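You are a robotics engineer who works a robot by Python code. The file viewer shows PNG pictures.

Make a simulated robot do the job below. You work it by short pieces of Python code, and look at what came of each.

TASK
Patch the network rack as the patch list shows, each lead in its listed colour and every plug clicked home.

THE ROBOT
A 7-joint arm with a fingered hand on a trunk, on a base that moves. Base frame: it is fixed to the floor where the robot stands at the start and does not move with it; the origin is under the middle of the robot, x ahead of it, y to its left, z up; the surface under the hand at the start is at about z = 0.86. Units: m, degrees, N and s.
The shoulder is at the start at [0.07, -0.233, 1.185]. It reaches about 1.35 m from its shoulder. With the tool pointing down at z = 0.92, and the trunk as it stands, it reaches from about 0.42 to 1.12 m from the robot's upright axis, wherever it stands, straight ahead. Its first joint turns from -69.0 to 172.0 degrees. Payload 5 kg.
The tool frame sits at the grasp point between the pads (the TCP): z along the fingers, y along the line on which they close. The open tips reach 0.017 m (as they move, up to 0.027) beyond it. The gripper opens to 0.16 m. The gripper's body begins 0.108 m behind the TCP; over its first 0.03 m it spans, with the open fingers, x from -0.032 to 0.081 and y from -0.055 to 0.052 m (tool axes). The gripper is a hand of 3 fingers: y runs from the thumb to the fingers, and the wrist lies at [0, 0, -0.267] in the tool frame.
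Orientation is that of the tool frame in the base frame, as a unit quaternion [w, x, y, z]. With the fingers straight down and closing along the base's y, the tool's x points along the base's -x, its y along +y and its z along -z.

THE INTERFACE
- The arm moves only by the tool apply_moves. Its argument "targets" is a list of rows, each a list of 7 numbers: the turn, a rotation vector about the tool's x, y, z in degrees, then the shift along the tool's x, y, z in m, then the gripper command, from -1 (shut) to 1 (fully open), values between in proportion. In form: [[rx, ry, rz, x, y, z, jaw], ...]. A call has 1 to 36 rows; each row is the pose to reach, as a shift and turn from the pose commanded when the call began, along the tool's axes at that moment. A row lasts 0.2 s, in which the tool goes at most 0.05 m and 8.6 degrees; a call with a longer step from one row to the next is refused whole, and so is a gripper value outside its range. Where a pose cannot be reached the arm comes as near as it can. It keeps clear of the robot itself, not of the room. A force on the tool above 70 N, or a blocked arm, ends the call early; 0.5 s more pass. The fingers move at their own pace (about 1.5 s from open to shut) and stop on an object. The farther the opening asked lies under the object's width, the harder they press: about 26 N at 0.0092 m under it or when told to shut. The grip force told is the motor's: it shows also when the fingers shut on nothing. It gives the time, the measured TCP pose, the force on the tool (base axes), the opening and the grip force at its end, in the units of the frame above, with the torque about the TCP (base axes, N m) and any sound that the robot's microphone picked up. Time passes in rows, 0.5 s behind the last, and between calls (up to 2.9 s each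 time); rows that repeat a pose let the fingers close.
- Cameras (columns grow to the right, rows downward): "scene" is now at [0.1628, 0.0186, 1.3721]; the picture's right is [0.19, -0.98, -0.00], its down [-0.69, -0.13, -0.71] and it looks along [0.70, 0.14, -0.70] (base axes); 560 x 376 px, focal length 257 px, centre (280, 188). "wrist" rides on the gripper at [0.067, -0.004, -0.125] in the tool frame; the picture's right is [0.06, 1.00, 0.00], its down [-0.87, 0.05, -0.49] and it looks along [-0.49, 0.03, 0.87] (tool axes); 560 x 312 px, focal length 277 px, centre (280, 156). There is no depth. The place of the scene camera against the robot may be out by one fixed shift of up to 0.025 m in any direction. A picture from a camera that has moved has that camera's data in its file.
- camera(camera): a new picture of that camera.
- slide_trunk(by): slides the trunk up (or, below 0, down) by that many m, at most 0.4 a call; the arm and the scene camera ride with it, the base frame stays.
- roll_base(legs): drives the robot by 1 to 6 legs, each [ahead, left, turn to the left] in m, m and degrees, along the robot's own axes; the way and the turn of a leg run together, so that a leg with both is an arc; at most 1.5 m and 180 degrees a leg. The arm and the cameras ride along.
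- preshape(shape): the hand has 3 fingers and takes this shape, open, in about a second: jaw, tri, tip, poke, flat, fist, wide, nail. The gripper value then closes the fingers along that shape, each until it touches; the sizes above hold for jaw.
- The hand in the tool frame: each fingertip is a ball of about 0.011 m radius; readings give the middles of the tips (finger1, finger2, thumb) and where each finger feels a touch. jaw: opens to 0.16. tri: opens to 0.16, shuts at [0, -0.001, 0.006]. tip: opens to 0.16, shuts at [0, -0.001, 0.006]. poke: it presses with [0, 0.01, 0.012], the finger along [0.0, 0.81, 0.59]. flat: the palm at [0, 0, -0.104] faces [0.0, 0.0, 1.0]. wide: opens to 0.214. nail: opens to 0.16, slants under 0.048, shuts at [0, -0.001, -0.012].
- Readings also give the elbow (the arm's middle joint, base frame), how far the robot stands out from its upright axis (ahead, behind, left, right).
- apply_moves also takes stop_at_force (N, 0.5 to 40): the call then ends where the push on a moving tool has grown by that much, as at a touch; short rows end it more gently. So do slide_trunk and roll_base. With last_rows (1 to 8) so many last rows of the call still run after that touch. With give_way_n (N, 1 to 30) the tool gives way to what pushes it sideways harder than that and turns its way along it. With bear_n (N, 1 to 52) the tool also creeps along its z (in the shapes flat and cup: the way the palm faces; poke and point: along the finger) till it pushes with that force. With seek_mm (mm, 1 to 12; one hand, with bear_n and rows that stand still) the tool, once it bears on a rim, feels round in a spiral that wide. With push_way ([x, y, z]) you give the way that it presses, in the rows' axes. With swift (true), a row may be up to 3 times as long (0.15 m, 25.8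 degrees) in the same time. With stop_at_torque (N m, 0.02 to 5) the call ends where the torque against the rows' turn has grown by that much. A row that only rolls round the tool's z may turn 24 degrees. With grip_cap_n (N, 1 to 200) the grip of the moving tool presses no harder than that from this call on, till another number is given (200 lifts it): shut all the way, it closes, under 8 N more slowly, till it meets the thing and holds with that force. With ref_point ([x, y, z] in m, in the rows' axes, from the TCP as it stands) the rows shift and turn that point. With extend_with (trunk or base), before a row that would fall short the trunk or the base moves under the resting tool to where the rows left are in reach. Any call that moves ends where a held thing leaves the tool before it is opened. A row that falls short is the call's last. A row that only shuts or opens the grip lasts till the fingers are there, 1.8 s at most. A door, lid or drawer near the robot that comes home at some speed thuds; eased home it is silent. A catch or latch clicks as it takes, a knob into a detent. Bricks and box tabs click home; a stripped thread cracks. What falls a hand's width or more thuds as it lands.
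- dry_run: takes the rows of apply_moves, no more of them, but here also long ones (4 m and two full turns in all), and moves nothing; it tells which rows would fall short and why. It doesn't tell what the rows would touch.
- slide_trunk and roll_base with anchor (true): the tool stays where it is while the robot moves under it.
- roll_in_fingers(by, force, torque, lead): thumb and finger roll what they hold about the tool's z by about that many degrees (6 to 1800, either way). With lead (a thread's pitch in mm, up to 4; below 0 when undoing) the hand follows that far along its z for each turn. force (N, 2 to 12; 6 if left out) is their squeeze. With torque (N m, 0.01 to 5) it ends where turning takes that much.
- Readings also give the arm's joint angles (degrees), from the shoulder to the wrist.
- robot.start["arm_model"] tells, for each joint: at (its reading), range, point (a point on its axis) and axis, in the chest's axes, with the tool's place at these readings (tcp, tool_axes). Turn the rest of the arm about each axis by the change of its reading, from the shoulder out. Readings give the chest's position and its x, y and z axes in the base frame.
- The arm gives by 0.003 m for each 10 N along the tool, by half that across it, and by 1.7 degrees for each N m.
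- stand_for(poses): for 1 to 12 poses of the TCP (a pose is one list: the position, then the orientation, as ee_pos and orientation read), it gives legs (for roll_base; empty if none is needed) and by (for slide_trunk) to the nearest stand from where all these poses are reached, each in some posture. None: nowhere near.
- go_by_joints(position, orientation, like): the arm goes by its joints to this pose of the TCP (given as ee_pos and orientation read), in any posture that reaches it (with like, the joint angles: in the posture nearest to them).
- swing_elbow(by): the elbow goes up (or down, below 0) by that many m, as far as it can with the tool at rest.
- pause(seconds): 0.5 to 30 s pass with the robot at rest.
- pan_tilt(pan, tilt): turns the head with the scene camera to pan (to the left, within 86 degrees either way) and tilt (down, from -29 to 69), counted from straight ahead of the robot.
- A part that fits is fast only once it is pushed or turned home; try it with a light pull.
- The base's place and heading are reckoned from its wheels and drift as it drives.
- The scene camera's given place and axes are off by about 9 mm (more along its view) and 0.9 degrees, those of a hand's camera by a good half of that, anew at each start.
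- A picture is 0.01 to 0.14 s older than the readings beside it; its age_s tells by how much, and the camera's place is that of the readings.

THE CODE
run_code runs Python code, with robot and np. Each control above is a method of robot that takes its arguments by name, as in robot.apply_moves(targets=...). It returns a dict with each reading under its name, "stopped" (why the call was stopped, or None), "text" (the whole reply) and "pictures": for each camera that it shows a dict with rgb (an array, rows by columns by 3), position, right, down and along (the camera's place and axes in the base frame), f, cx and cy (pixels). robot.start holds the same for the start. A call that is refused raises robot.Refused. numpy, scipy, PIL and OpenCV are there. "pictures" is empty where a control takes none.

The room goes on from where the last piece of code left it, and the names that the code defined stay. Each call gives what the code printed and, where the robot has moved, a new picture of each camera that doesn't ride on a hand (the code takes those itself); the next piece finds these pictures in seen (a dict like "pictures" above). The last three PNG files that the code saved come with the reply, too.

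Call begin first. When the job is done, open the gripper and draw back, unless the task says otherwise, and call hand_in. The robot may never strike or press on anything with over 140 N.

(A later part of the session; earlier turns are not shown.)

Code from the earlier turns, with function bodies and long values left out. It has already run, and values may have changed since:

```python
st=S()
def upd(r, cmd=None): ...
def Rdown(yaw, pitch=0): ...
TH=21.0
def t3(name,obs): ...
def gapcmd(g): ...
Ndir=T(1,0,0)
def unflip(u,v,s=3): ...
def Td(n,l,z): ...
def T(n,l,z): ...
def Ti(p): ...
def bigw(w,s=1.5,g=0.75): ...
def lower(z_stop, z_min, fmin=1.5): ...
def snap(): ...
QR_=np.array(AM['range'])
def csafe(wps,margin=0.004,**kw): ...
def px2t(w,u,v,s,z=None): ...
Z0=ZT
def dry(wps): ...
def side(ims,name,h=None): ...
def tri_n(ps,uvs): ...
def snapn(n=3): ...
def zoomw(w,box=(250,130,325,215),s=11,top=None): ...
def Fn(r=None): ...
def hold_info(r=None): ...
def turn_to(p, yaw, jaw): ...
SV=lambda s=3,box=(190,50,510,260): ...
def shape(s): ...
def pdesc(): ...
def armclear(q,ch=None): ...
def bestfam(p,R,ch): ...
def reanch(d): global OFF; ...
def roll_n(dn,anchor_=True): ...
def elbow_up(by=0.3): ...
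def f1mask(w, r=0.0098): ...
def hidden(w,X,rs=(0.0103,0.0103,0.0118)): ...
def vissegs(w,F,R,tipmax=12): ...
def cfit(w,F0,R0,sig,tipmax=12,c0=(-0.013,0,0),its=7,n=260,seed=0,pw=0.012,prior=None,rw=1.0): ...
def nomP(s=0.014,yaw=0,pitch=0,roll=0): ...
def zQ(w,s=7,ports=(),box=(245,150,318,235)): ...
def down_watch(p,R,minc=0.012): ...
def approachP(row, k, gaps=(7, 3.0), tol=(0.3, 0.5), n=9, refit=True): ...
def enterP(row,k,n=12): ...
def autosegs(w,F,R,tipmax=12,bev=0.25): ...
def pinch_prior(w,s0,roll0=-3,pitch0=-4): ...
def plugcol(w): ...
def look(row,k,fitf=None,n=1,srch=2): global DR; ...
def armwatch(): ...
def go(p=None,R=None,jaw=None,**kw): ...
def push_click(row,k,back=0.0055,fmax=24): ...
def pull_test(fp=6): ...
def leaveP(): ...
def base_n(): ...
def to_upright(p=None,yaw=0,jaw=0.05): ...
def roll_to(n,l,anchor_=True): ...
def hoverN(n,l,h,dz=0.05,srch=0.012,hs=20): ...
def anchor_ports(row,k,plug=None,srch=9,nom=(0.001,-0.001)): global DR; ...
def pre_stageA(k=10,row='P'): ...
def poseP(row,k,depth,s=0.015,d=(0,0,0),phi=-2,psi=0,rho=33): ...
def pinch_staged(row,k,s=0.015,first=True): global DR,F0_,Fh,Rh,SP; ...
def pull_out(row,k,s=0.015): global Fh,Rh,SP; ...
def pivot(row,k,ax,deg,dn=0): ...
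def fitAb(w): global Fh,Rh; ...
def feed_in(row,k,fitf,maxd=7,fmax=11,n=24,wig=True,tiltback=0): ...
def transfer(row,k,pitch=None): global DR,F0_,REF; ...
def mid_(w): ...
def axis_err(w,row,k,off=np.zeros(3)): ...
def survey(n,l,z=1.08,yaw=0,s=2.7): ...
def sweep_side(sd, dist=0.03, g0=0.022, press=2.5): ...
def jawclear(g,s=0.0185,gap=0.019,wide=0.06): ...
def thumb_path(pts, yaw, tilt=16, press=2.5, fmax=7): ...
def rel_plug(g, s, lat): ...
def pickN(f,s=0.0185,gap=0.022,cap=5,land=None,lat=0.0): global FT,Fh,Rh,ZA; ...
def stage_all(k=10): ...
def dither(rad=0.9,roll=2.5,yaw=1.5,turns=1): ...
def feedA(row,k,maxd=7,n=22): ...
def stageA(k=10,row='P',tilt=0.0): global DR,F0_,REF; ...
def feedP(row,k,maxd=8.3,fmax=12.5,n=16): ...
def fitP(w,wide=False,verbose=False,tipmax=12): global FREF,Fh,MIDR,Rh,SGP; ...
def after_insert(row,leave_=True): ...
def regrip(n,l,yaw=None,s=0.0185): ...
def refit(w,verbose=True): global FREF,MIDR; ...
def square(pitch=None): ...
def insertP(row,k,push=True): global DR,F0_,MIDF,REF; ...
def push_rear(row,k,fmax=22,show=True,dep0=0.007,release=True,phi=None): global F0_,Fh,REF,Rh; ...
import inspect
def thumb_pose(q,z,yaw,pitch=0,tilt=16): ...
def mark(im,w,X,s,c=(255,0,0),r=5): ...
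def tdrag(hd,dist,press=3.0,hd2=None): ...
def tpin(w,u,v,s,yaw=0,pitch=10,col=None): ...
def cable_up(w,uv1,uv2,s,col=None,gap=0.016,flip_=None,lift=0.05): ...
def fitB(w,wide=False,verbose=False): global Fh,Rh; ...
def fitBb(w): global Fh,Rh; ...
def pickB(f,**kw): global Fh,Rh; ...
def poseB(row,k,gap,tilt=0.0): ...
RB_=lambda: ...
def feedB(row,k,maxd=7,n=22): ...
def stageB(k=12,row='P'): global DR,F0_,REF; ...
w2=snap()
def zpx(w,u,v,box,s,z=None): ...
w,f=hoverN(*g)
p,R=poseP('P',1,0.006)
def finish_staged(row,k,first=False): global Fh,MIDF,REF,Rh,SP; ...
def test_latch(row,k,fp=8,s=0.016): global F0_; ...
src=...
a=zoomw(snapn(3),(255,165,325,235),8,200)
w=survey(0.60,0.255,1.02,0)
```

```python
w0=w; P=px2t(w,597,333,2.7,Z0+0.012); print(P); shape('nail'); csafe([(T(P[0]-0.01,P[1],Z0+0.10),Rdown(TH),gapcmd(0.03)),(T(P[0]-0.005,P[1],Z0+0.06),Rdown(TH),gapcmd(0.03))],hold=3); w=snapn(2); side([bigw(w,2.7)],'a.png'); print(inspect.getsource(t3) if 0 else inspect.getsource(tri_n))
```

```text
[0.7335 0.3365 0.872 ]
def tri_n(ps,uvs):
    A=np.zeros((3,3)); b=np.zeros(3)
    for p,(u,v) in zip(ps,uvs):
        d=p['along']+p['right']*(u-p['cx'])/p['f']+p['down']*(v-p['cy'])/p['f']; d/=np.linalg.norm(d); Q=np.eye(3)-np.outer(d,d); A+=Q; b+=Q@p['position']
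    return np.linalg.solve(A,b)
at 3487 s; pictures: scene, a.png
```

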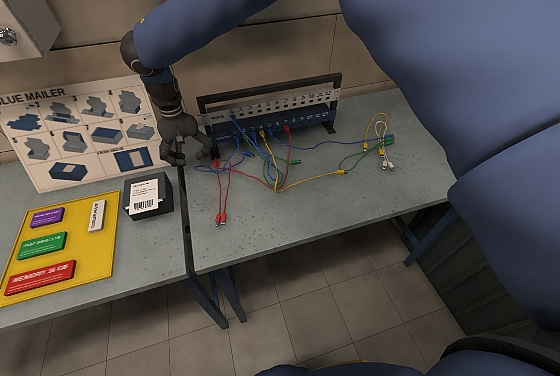

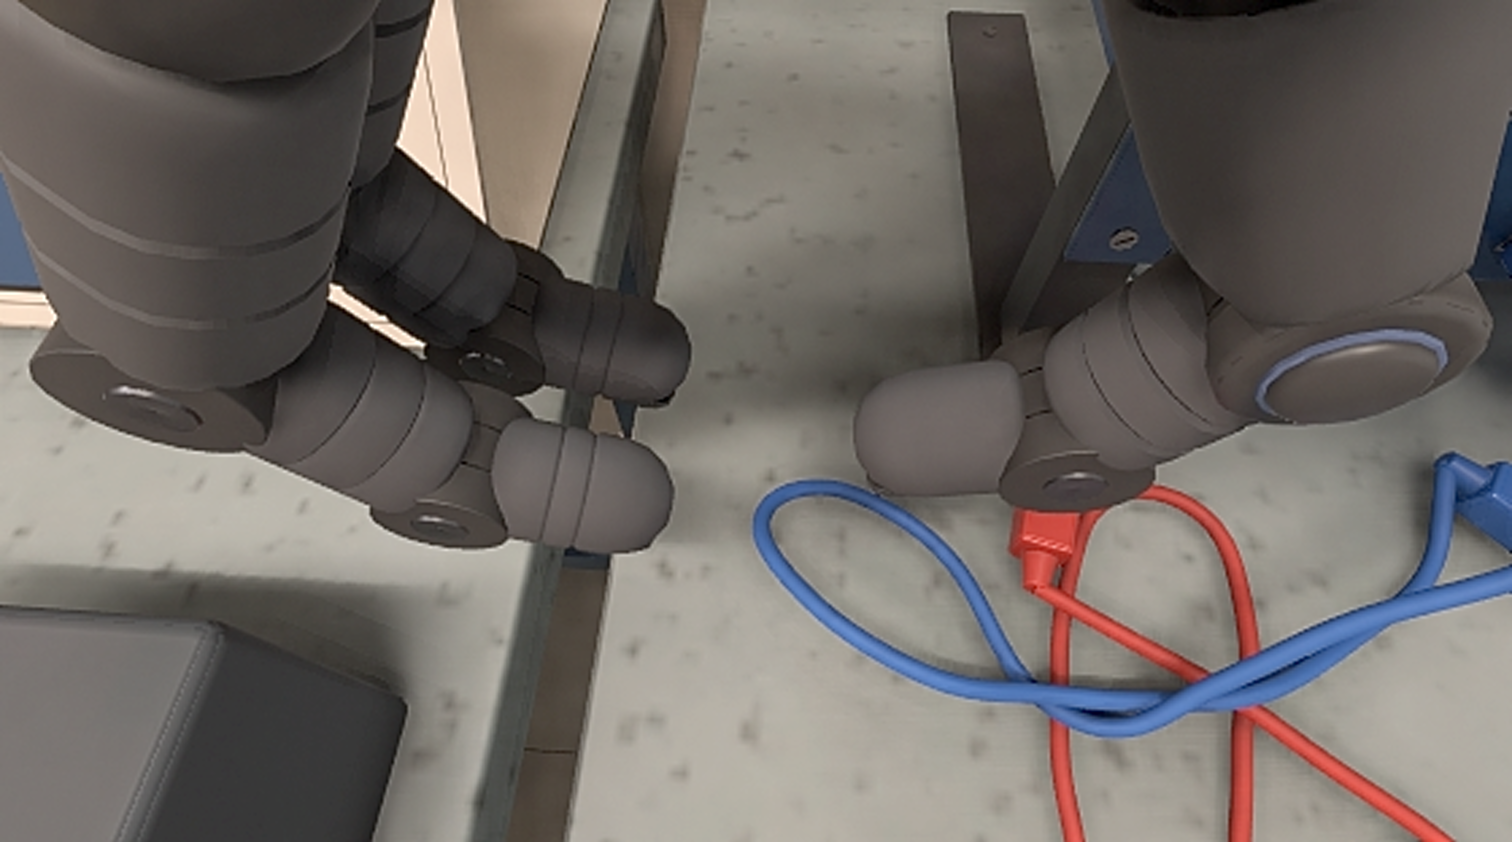

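```python
def tr2(w0,a,w,b,s=2.7): return Ti(tri_n([w0,w],[unflip(*a,s),unflip(*b,s)])).round(4)
print(tr2(w0,(597,333),w,(763,525)),tr2(w0,(733,409),w,(1035,695)),tr2(w0,(800,416),w,(1180,703)),tr2(w0,(995,303),w,(1445,460)),tr2(w0,(750,367),w,(1035,588)))
```

```text
[0.7311 0.3357 0.8751] [0.6958 0.2726 0.8726] [0.6943 0.243  0.8745] [0.7638 0.1531 0.8677] [0.7228 0.2668 0.865 ]
at 3487 s; pictures: none, as the robot has not moved
```

```python
def cable_at(P,yaw,gap=0.016,lift=0.05):
    shape('nail'); C=T(P[0],P[1],Z0+0.03); wp=turn_to(C+[0,0,0.03],yaw,gapcmd(gap)); wp.append((C,wp[-1][1],gapcmd(gap))); csafe(wp,hold=3); w=snap(); d=C-w['tcp']; go(st.p+d*[1,1,0]); st.p=st.p+[0,0,w['tcp'][2]-st.p[2]]
    lower(Z0+0.006,Z0-0.005,2.5); print('z',st.pm[2]); hold_info(); w1=snap()
    upd(robot.apply_moves(targets=[[0,0,0,0,0,0,-1]]*8,grip_cap_n=4,bear_n=3)); st.jaw=-1; hold_info(); go(st.p+[0,0,lift],step=0.01,hold=2); hold_info(); w=snapn(2); side([bigw(w1,1.4),bigw(w,1.4)],'a.png'); return w
P=px2t(w,800,590,2.7,0.874); print(P); w=cable_at(P,38); side([SV()],'b.png')
```

```text
[0.7155 0.3263 0.874 ]
z 0.8584
gap 0.0162 F 0.1 [ 18.   19.3 -19.5] [[16.0, 16.0, -1.0], None, [0.0, -21.0, -2.0]]
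gap 0.0 F 3.7 [ 4.   4.  -8.1] []
gap 0.0 F 4.2 [ 4.5  4.  -8.1] []
at 3502 s; pictures: scene, a.png, b.png
```

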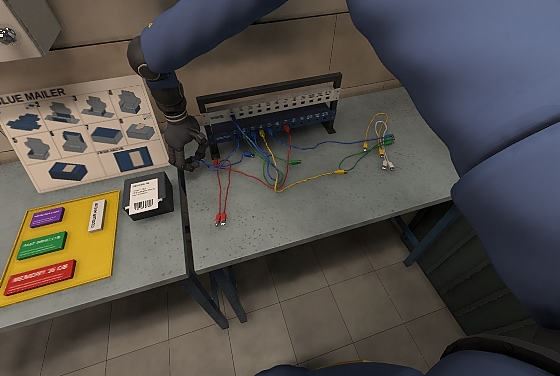

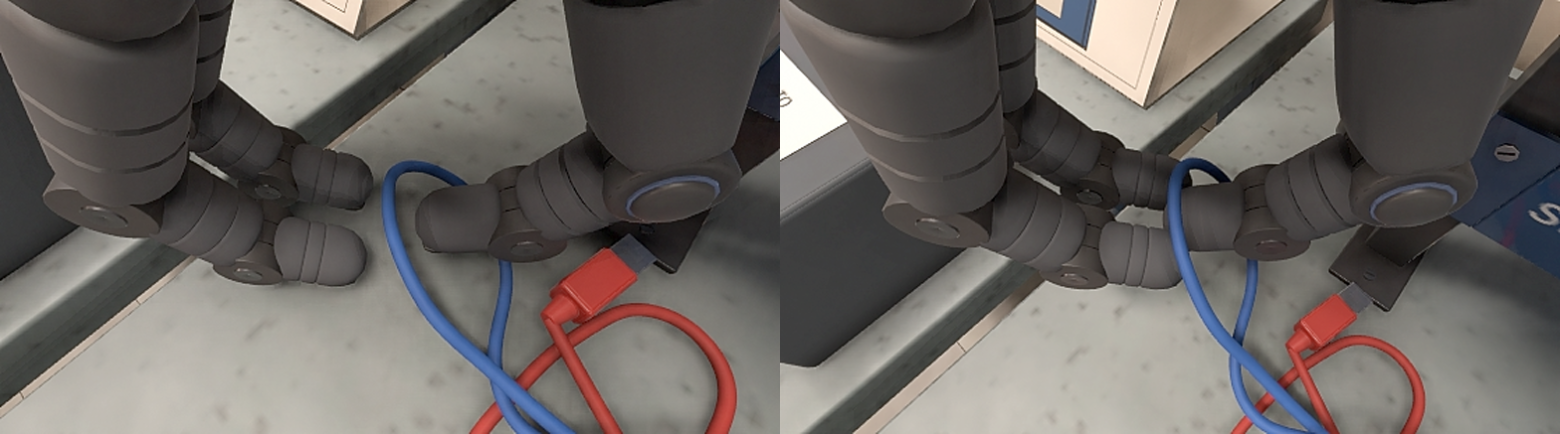

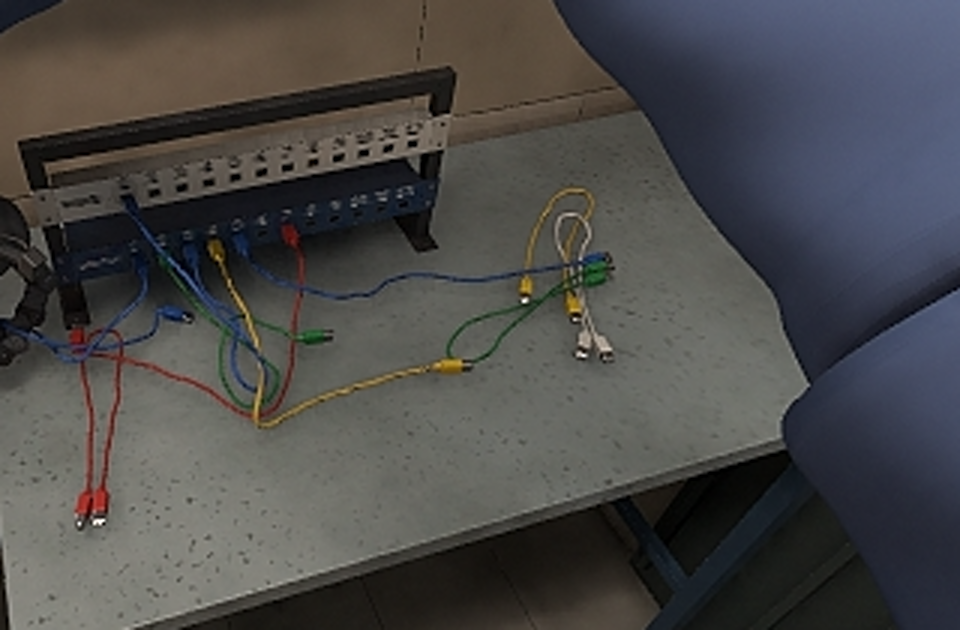

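```python
F0_=Fn(); csafe([(T(0.69,0.32,0.98),Rdown(TH+50),-1),(T(0.63,0.28,1.05),Rdown(TH+70),-1)],step=0.02,stop_at_force=4); print(Fn()-F0_); w=snapn(2); side([bigw(w,1.6),SV(3,(160,70,340,240))],'a.png')
```

```text
[ 0.5981 -0.0022 -1.3   ]
at 3512 s; pictures: scene, a.png
```

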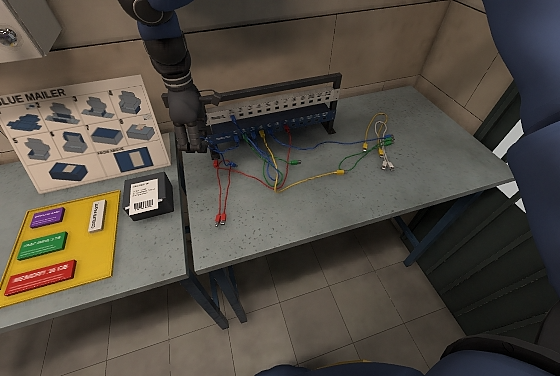

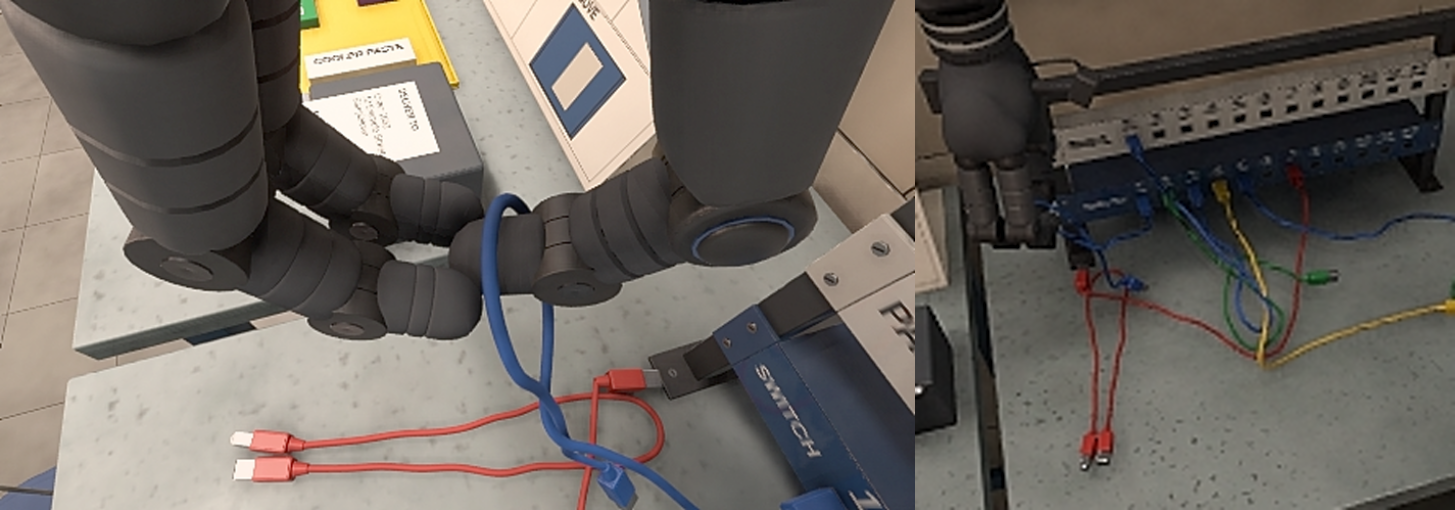

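```python
print(st.r['joint angles'],QR_[6]); ims=[]
for y in(130,190,235):
    wp=[(T(0.635,0.26,1.07),Rdown(TH+y),-1)]; t=dry(wp)
    if not t.startswith('every'): print(t); break
    csafe(wp,step=0.02,ang=8); print(y,st.r['joint angles'],(Fn()-F0_).round(1)); ims.append(SV(3,(170,90,300,220)))
w=snapn(2); side([bigw(w,1.6)],'a.png'); side(ims,'b.png')
```

```text
[118.8, 12.5, -124.9, 103.5, -56.8, 20.6, 18.2] [-172.  172.]
130 [121.9, 13.4, -127.3, 103.9, -55.1, 23.1, -43.3] [ 0.9 -0.2 -1.1]
190 [122.6, 13.1, -128.3, 104.1, -53.9, 23.5, -102.4] [ 0.9 -0.3 -1.1]
235 [124.0, 12.0, -130.6, 104.5, -51.1, 23.9, -146.5] [ 0.7 -0.6 -0.8]
at 3523 s; pictures: scene, a.png, b.png
```

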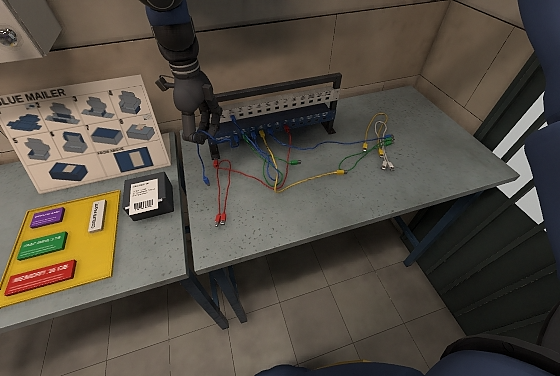

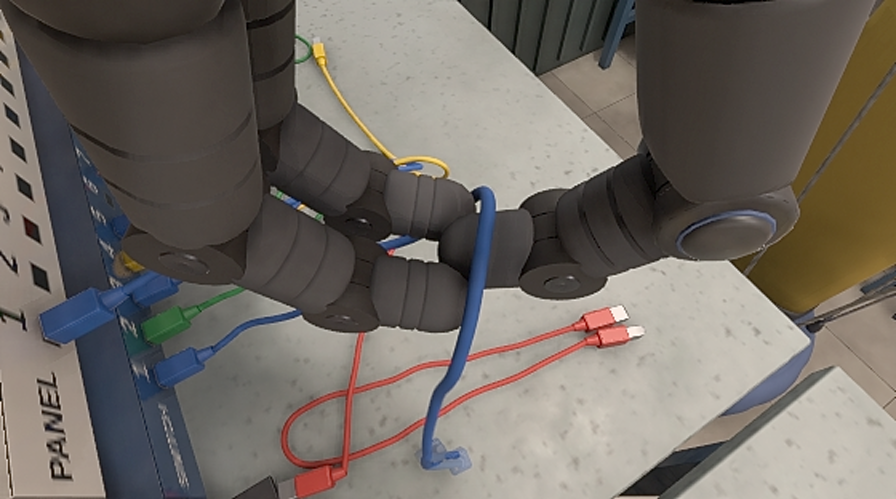

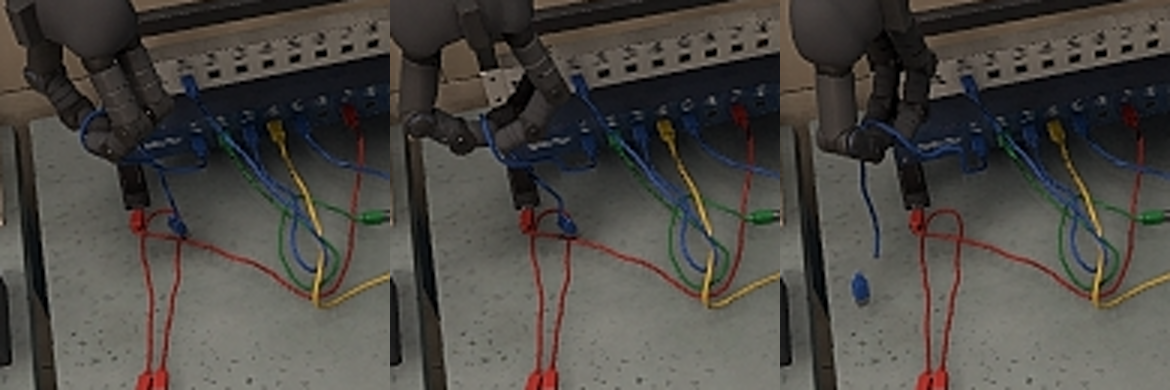

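```python
R=Rdown(TH+240); csafe([(T(0.56,0.19,1.08),R,-1),(T(0.50,0.135,1.07),R,-1)],step=0.015,stop_at_force=4,hold=8); a=SV(3,(170,100,320,250)); w=snap(); print(Fn()-F0_)
csafe([(T(0.50,0.135,1.03),R,-1),(T(0.53,0.135,0.99),R,-1)],step=0.015,hold=3); w2=snap(); side([a,SV(3,(170,100,320,250))],'b.png'); side([bigw(w,1.4),bigw(w2,1.4)],'a.png')
```

```text
Traceback (most recent call last):
  File "code348", line 1, in <module>
    R=Rdown(TH+240); csafe([(T(0.56,0.19,1.08),R,-1),(T(0.50,0.135,1.07),R,-1)],step=0.015,stop_at_force=4,hold=8); a=SV(3,(170,100,320,250)); w=snap(); print(Fn()-F0_)
                     ~~~~~^^^^^^^^^^^^^^^^^^^^^^^^^^^^^^^^^^^^^^^^^^^^^^^^^^^^^^^^^^^^^^^^^^^^^^^^^^^^^^^^^^^^^^^^
  File "code62", line 42, in csafe
    return safe(wps,**kw)
  File "code11", line 11, in safe
    if r['stopped']: raise RuntimeError('STOPPED '+r['stopped'])
                     ^^^^^^^^^^^^^^^^^^^^^^^^^^^^^^^^^^^^^^^^^^^
RuntimeError: STOPPED stopped in row 5: the force on the tool changed by as much as was asked; the commanded pose now lies on the row's line, as far along as the tool got
at 3526 s; pictures: scene
```

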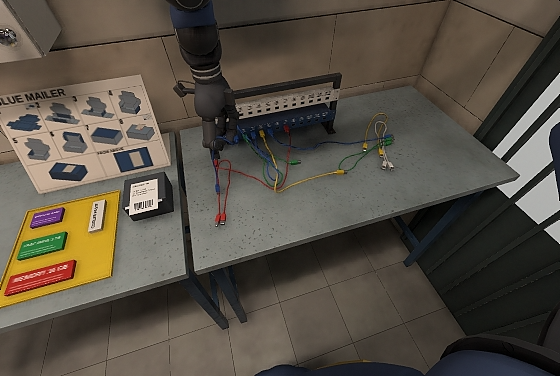

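```python
print(Ti(st.p),Fn()-F0_); go(hold=3); print(Fn()-F0_); hold_info(); w=snapn(2); side([bigw(w,1.6),SV(4,(170,100,320,250))],'a.png')
```

```text
[0.5907 0.2204 1.0721] [ 2.5896 -0.4474 -2.64  ]
[ 2.7063 -0.5345 -2.44  ]
gap 0.0 F 4.3 [ 2.6  4.3 -7.5] []
at 3527 s; pictures: scene, a.png
```

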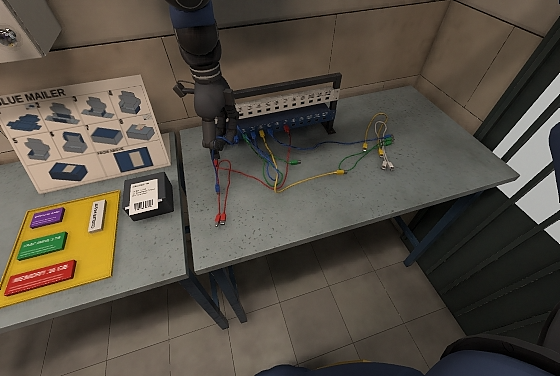

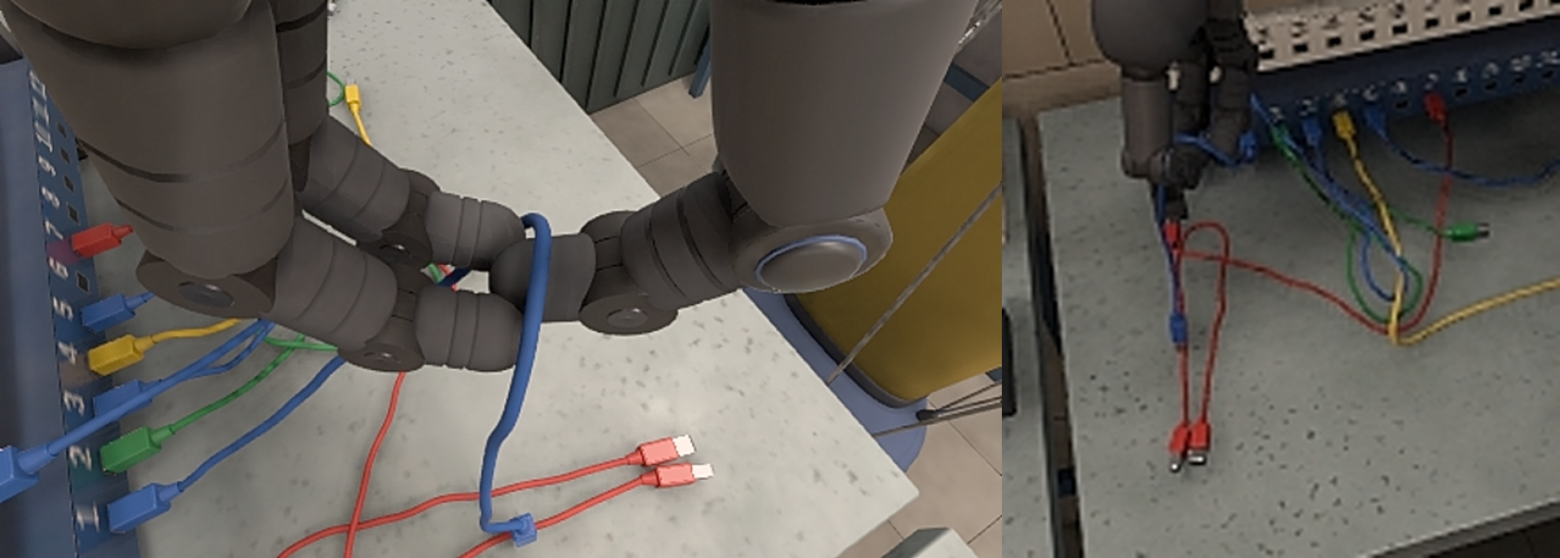

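```python
R=Rdown(TH+245); csafe([(T(0.60,0.20,1.07),R,-1),(T(0.592,0.135,1.065),R,-1)],step=0.015,stop_at_force=4,hold=8); a=SV(3,(170,100,320,250)); w=snap(); print(Fn()-F0_)
csafe([(T(0.565,0.125,1.025),R,-1),(T(0.555,0.10,0.985),R,-1)],step=0.015,hold=3,stop_at_force=4); w2=snap(); side([a,SV(3,(170,100,320,250))],'b.png'); side([bigw(w,1.4),bigw(w2,1.4)],'a.png'); print(Fn()-F0_)
```

```text
[ 1.9248  0.1683 -1.89  ]
[ 1.8045  0.246  -0.91  ]
at 3538 s; pictures: scene, b.png, a.png
```

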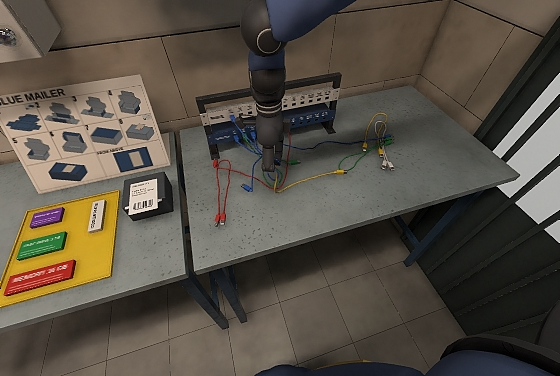

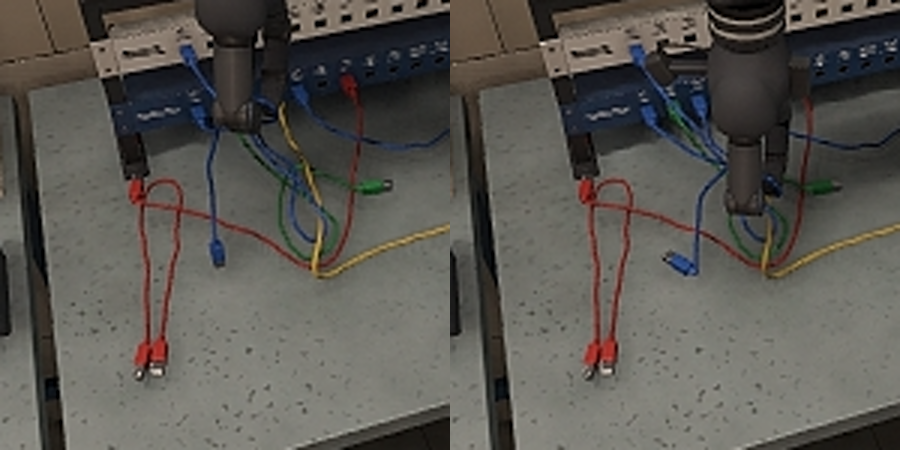

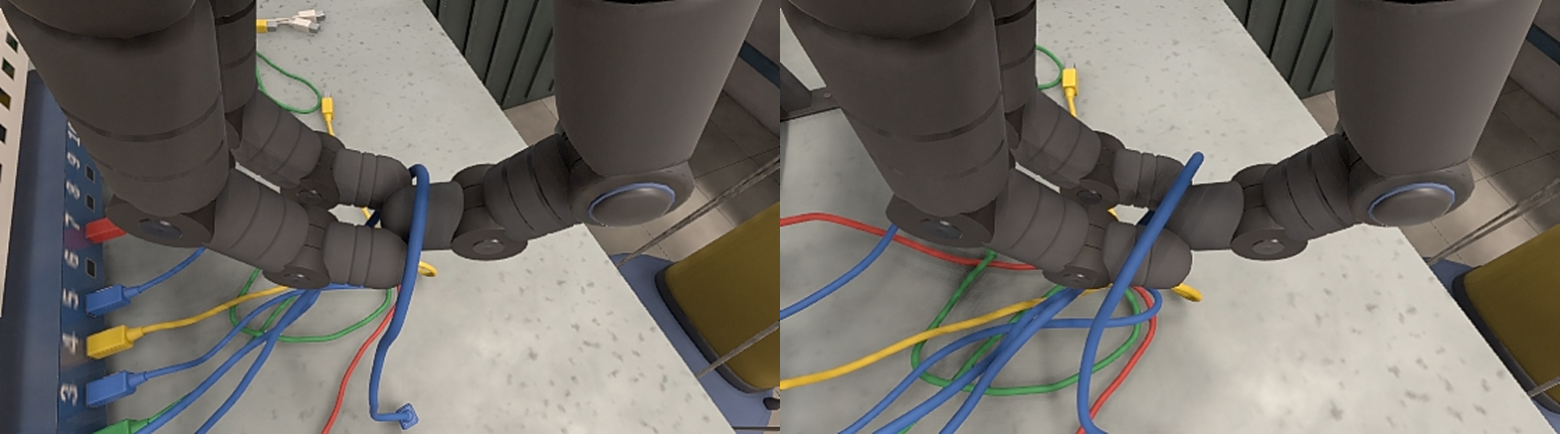

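```python
csafe([(T(0.545,0.11,0.94),R,-1),(T(0.545,0.12,0.905),R,-1)],step=0.015,hold=1,stop_at_force=4); go(jaw=gapcmd(0.07),hold=6); w1=snap(); go(st.p+Td(-0.02,0,0.0),hold=2); go(st.p+[0,0,0.08],step=0.015,hold=2); w2=snap(); side([bigw(w1,1.4),bigw(w2,1.4)],'b.png'); side([SV(4,(170,100,320,250))],'a.png')
```

```text
at 3550 s; pictures: scene, b.png, a.png
```

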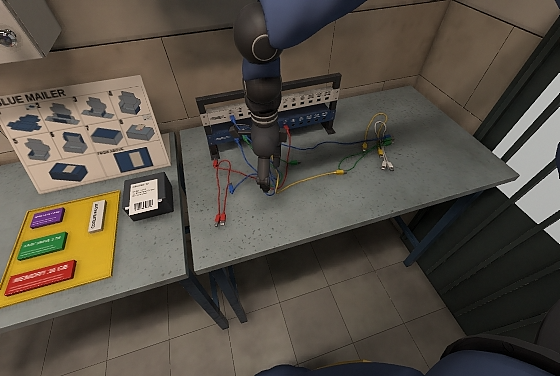

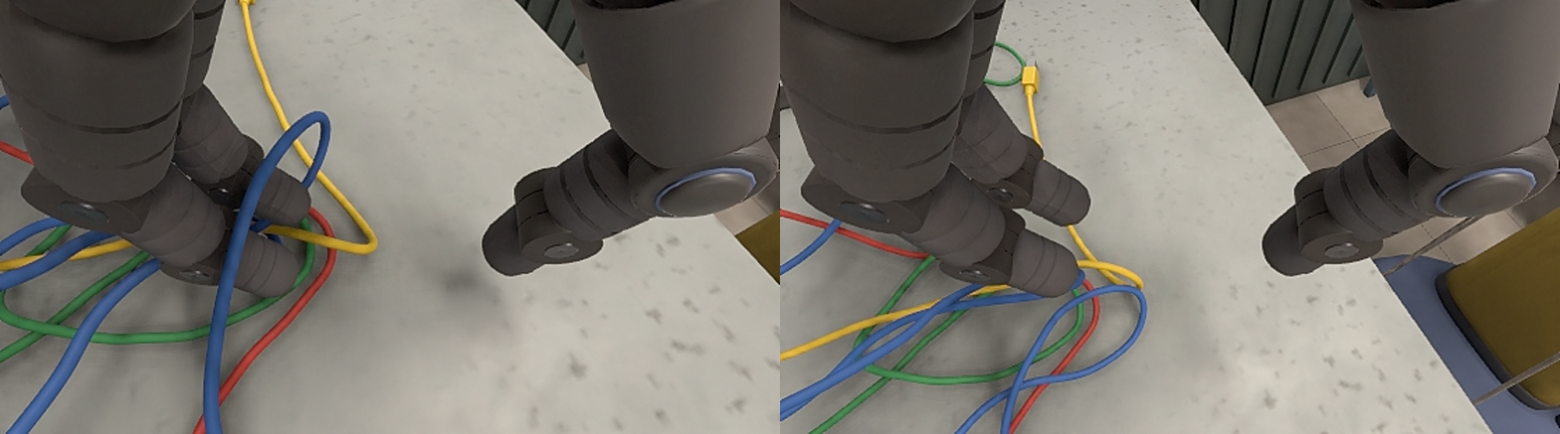

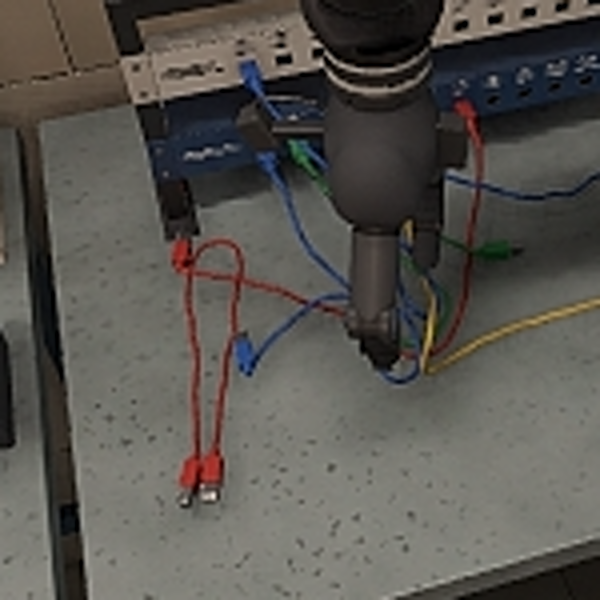

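```python
w=survey(0.52,0.20,0.99,0)
```

```text
elbow [ 0.46 -0.2   1.5 ]
at 3559 s; pictures: scene, a.png
```

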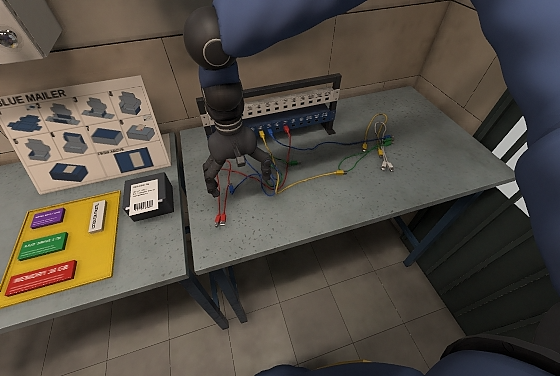

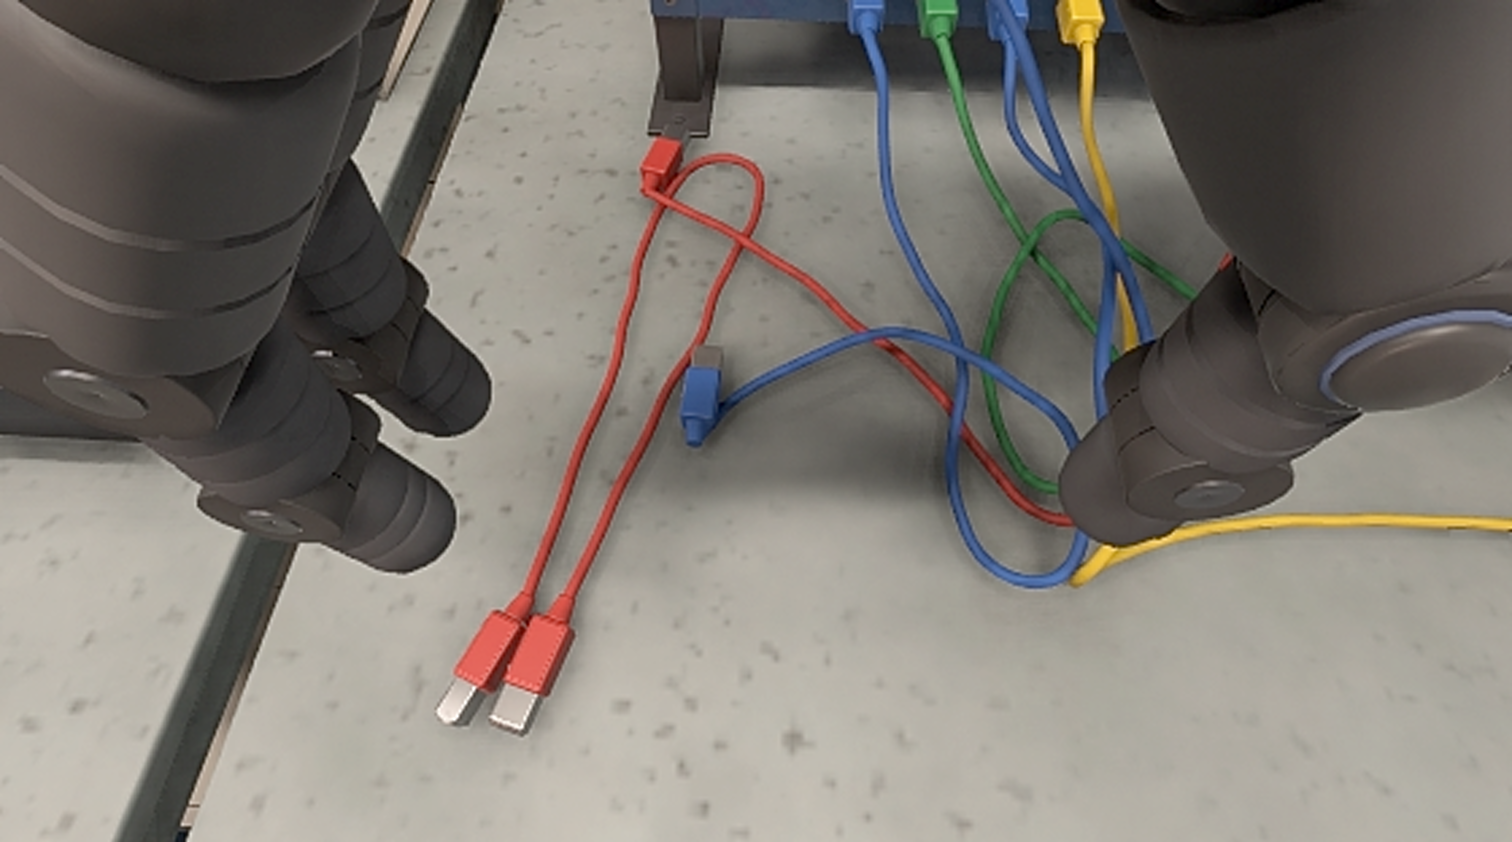

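```python
w0=tpin(w,770,380,2.7,yaw=0,pitch=0); w1=tdrag(-150,0.07,3); side([bigw(w0,1.4),bigw(w1,1.4)],'b.png'); go(st.p+Td(0,0,0.03),hold=0); w=survey(0.48,0.18,0.97,0)
```

```text
corr [-1.   7.5  0. ] 0.81
thumb z over table 17.4 [-0.8 -0.4  4.8]
None [1.4 1.3 3.7] [0.5594 0.2194 0.8943]
elbow [ 0.45 -0.22  1.47]
at 3577 s; pictures: scene, b.png, a.png
```

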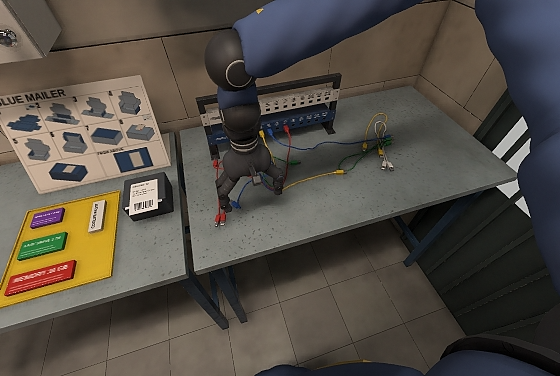

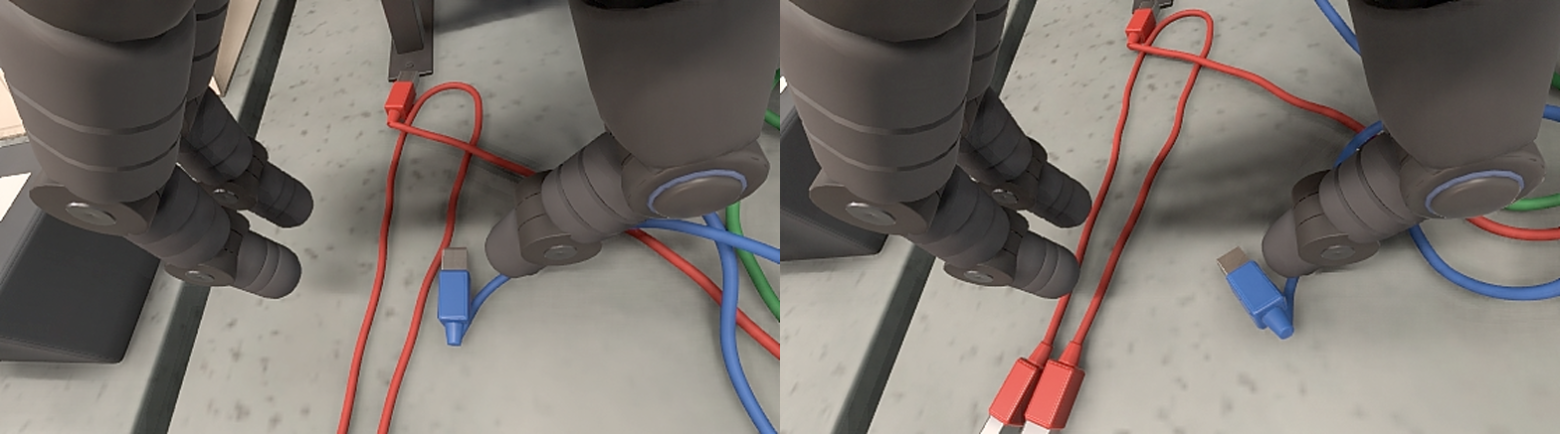

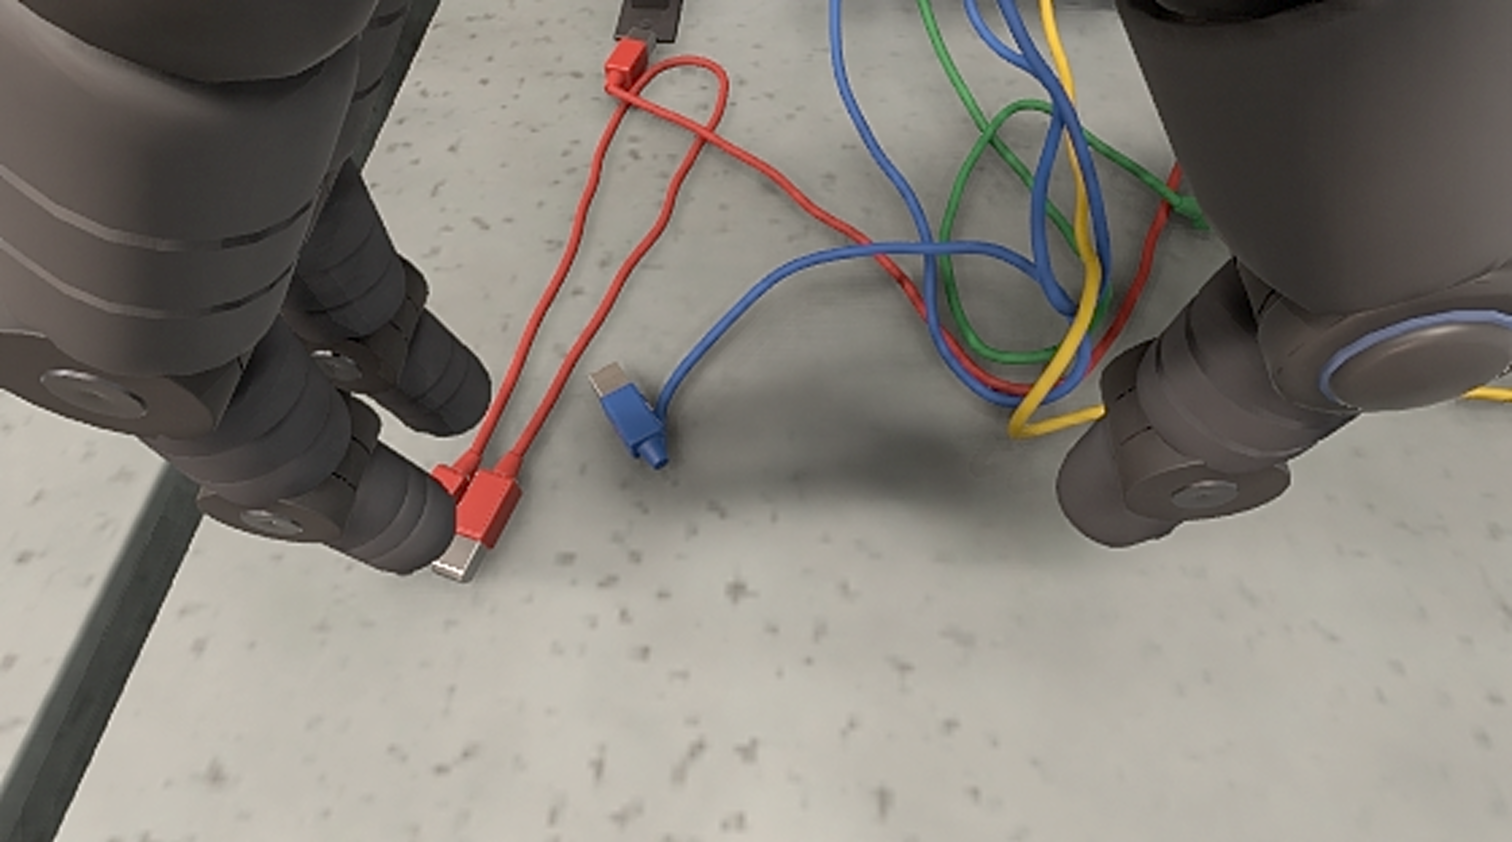

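```python
w0=w; print(px2t(w,618,390,2.7),px2t(w,658,462,2.7)); w=survey(0.53,0.20,0.94,-80)
```

```text
[0.5561 0.2371 0.8656] [0.5276 0.2189 0.8656]
elbow [ 0.47 -0.2   1.43]
at 3580 s; pictures: scene, a.png
```

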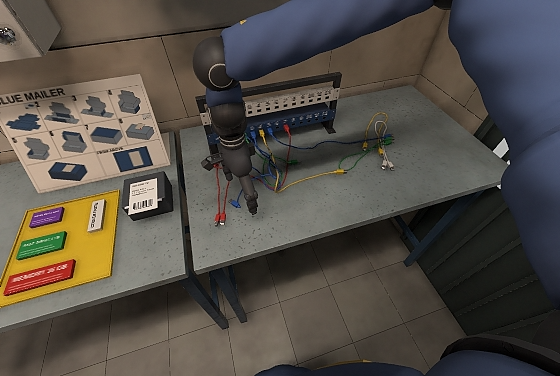

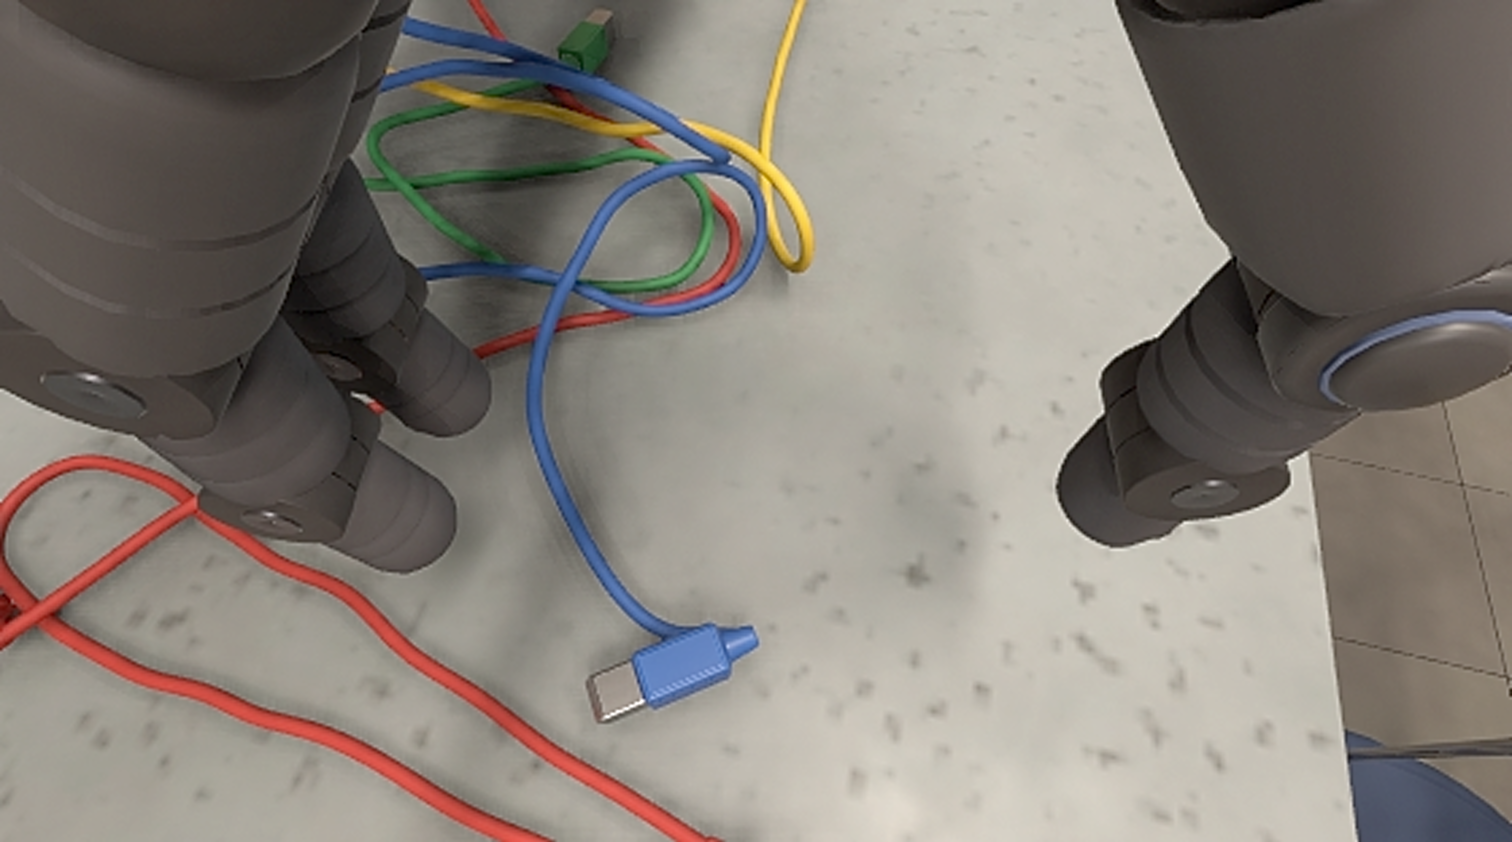

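```python
print(tr2(w0,(603,372),w,(593,698)),tr2(w0,(619,389),w,(642,680)),tr2(w0,(660,463),w,(755,638)),tr2(w0,(930,246),w,(563,282)))
side([zoomw(w0,(200,115,270,185),10,230),zoomw(w,(210,205,290,275),10,230)],'a.png')
```

```text
[0.5639 0.2439 0.8653] [0.5529 0.2364 0.8701] [0.5271 0.2186 0.8651] [0.6146 0.1247 0.8813]
at 3580 s; pictures: a.png
```

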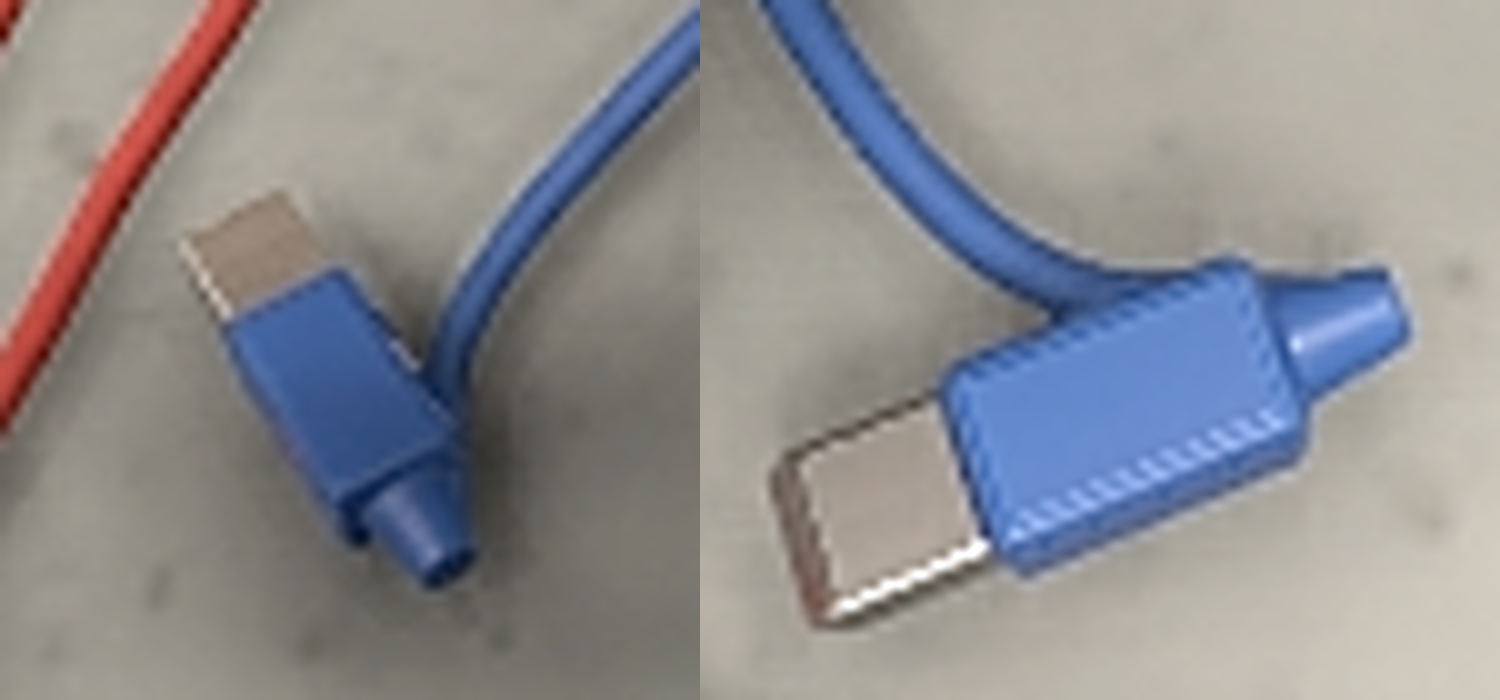

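```python
shape('nail'); w,f=hoverN(0.5529,0.2364,34.5); a=zoomw(w,(200,110,370,280),3,230); w=pickN((*f[:4],0),s=0.0195); side([a],'b.png')
```

```text
flat (0.5508, 0.2362, 36.5, 999.0, 0) side (0.5498, 0.2357, 36.9, 871.1, 90)
corr [-0.2 -0.4  0. ] (0.5511, 0.2366, 34.3, 1182.3, 0)
down z 0.8634 [0.9 0.1 3.2] gap 0.0225 F 0.0 [ 20.8  21.7 -23.6] [None, [-14.0, 50.0, -10.0], None]
Traceback (most recent call last):
  File "code356", line 1, in <module>
    shape('nail'); w,f=hoverN(0.5529,0.2364,34.5); a=zoomw(w,(200,110,370,280),3,230); w=pickN((*f[:4],0),s=0.0195); side([a],'b.png')
                                                                                         ~~~~~^^^^^^^^^^^^^^^^^^^^^
  File "code291", line 9, in pickN
    if z>Z0+0.0022: side([bigw(w1,2)],'a.png'); raise RuntimeError('stands on something')
                                                ^^^^^^^^^^^^^^^^^^^^^^^^^^^^^^^^^^^^^^^^^
RuntimeError: stands on something
at 3594 s; pictures: scene, a.png
```

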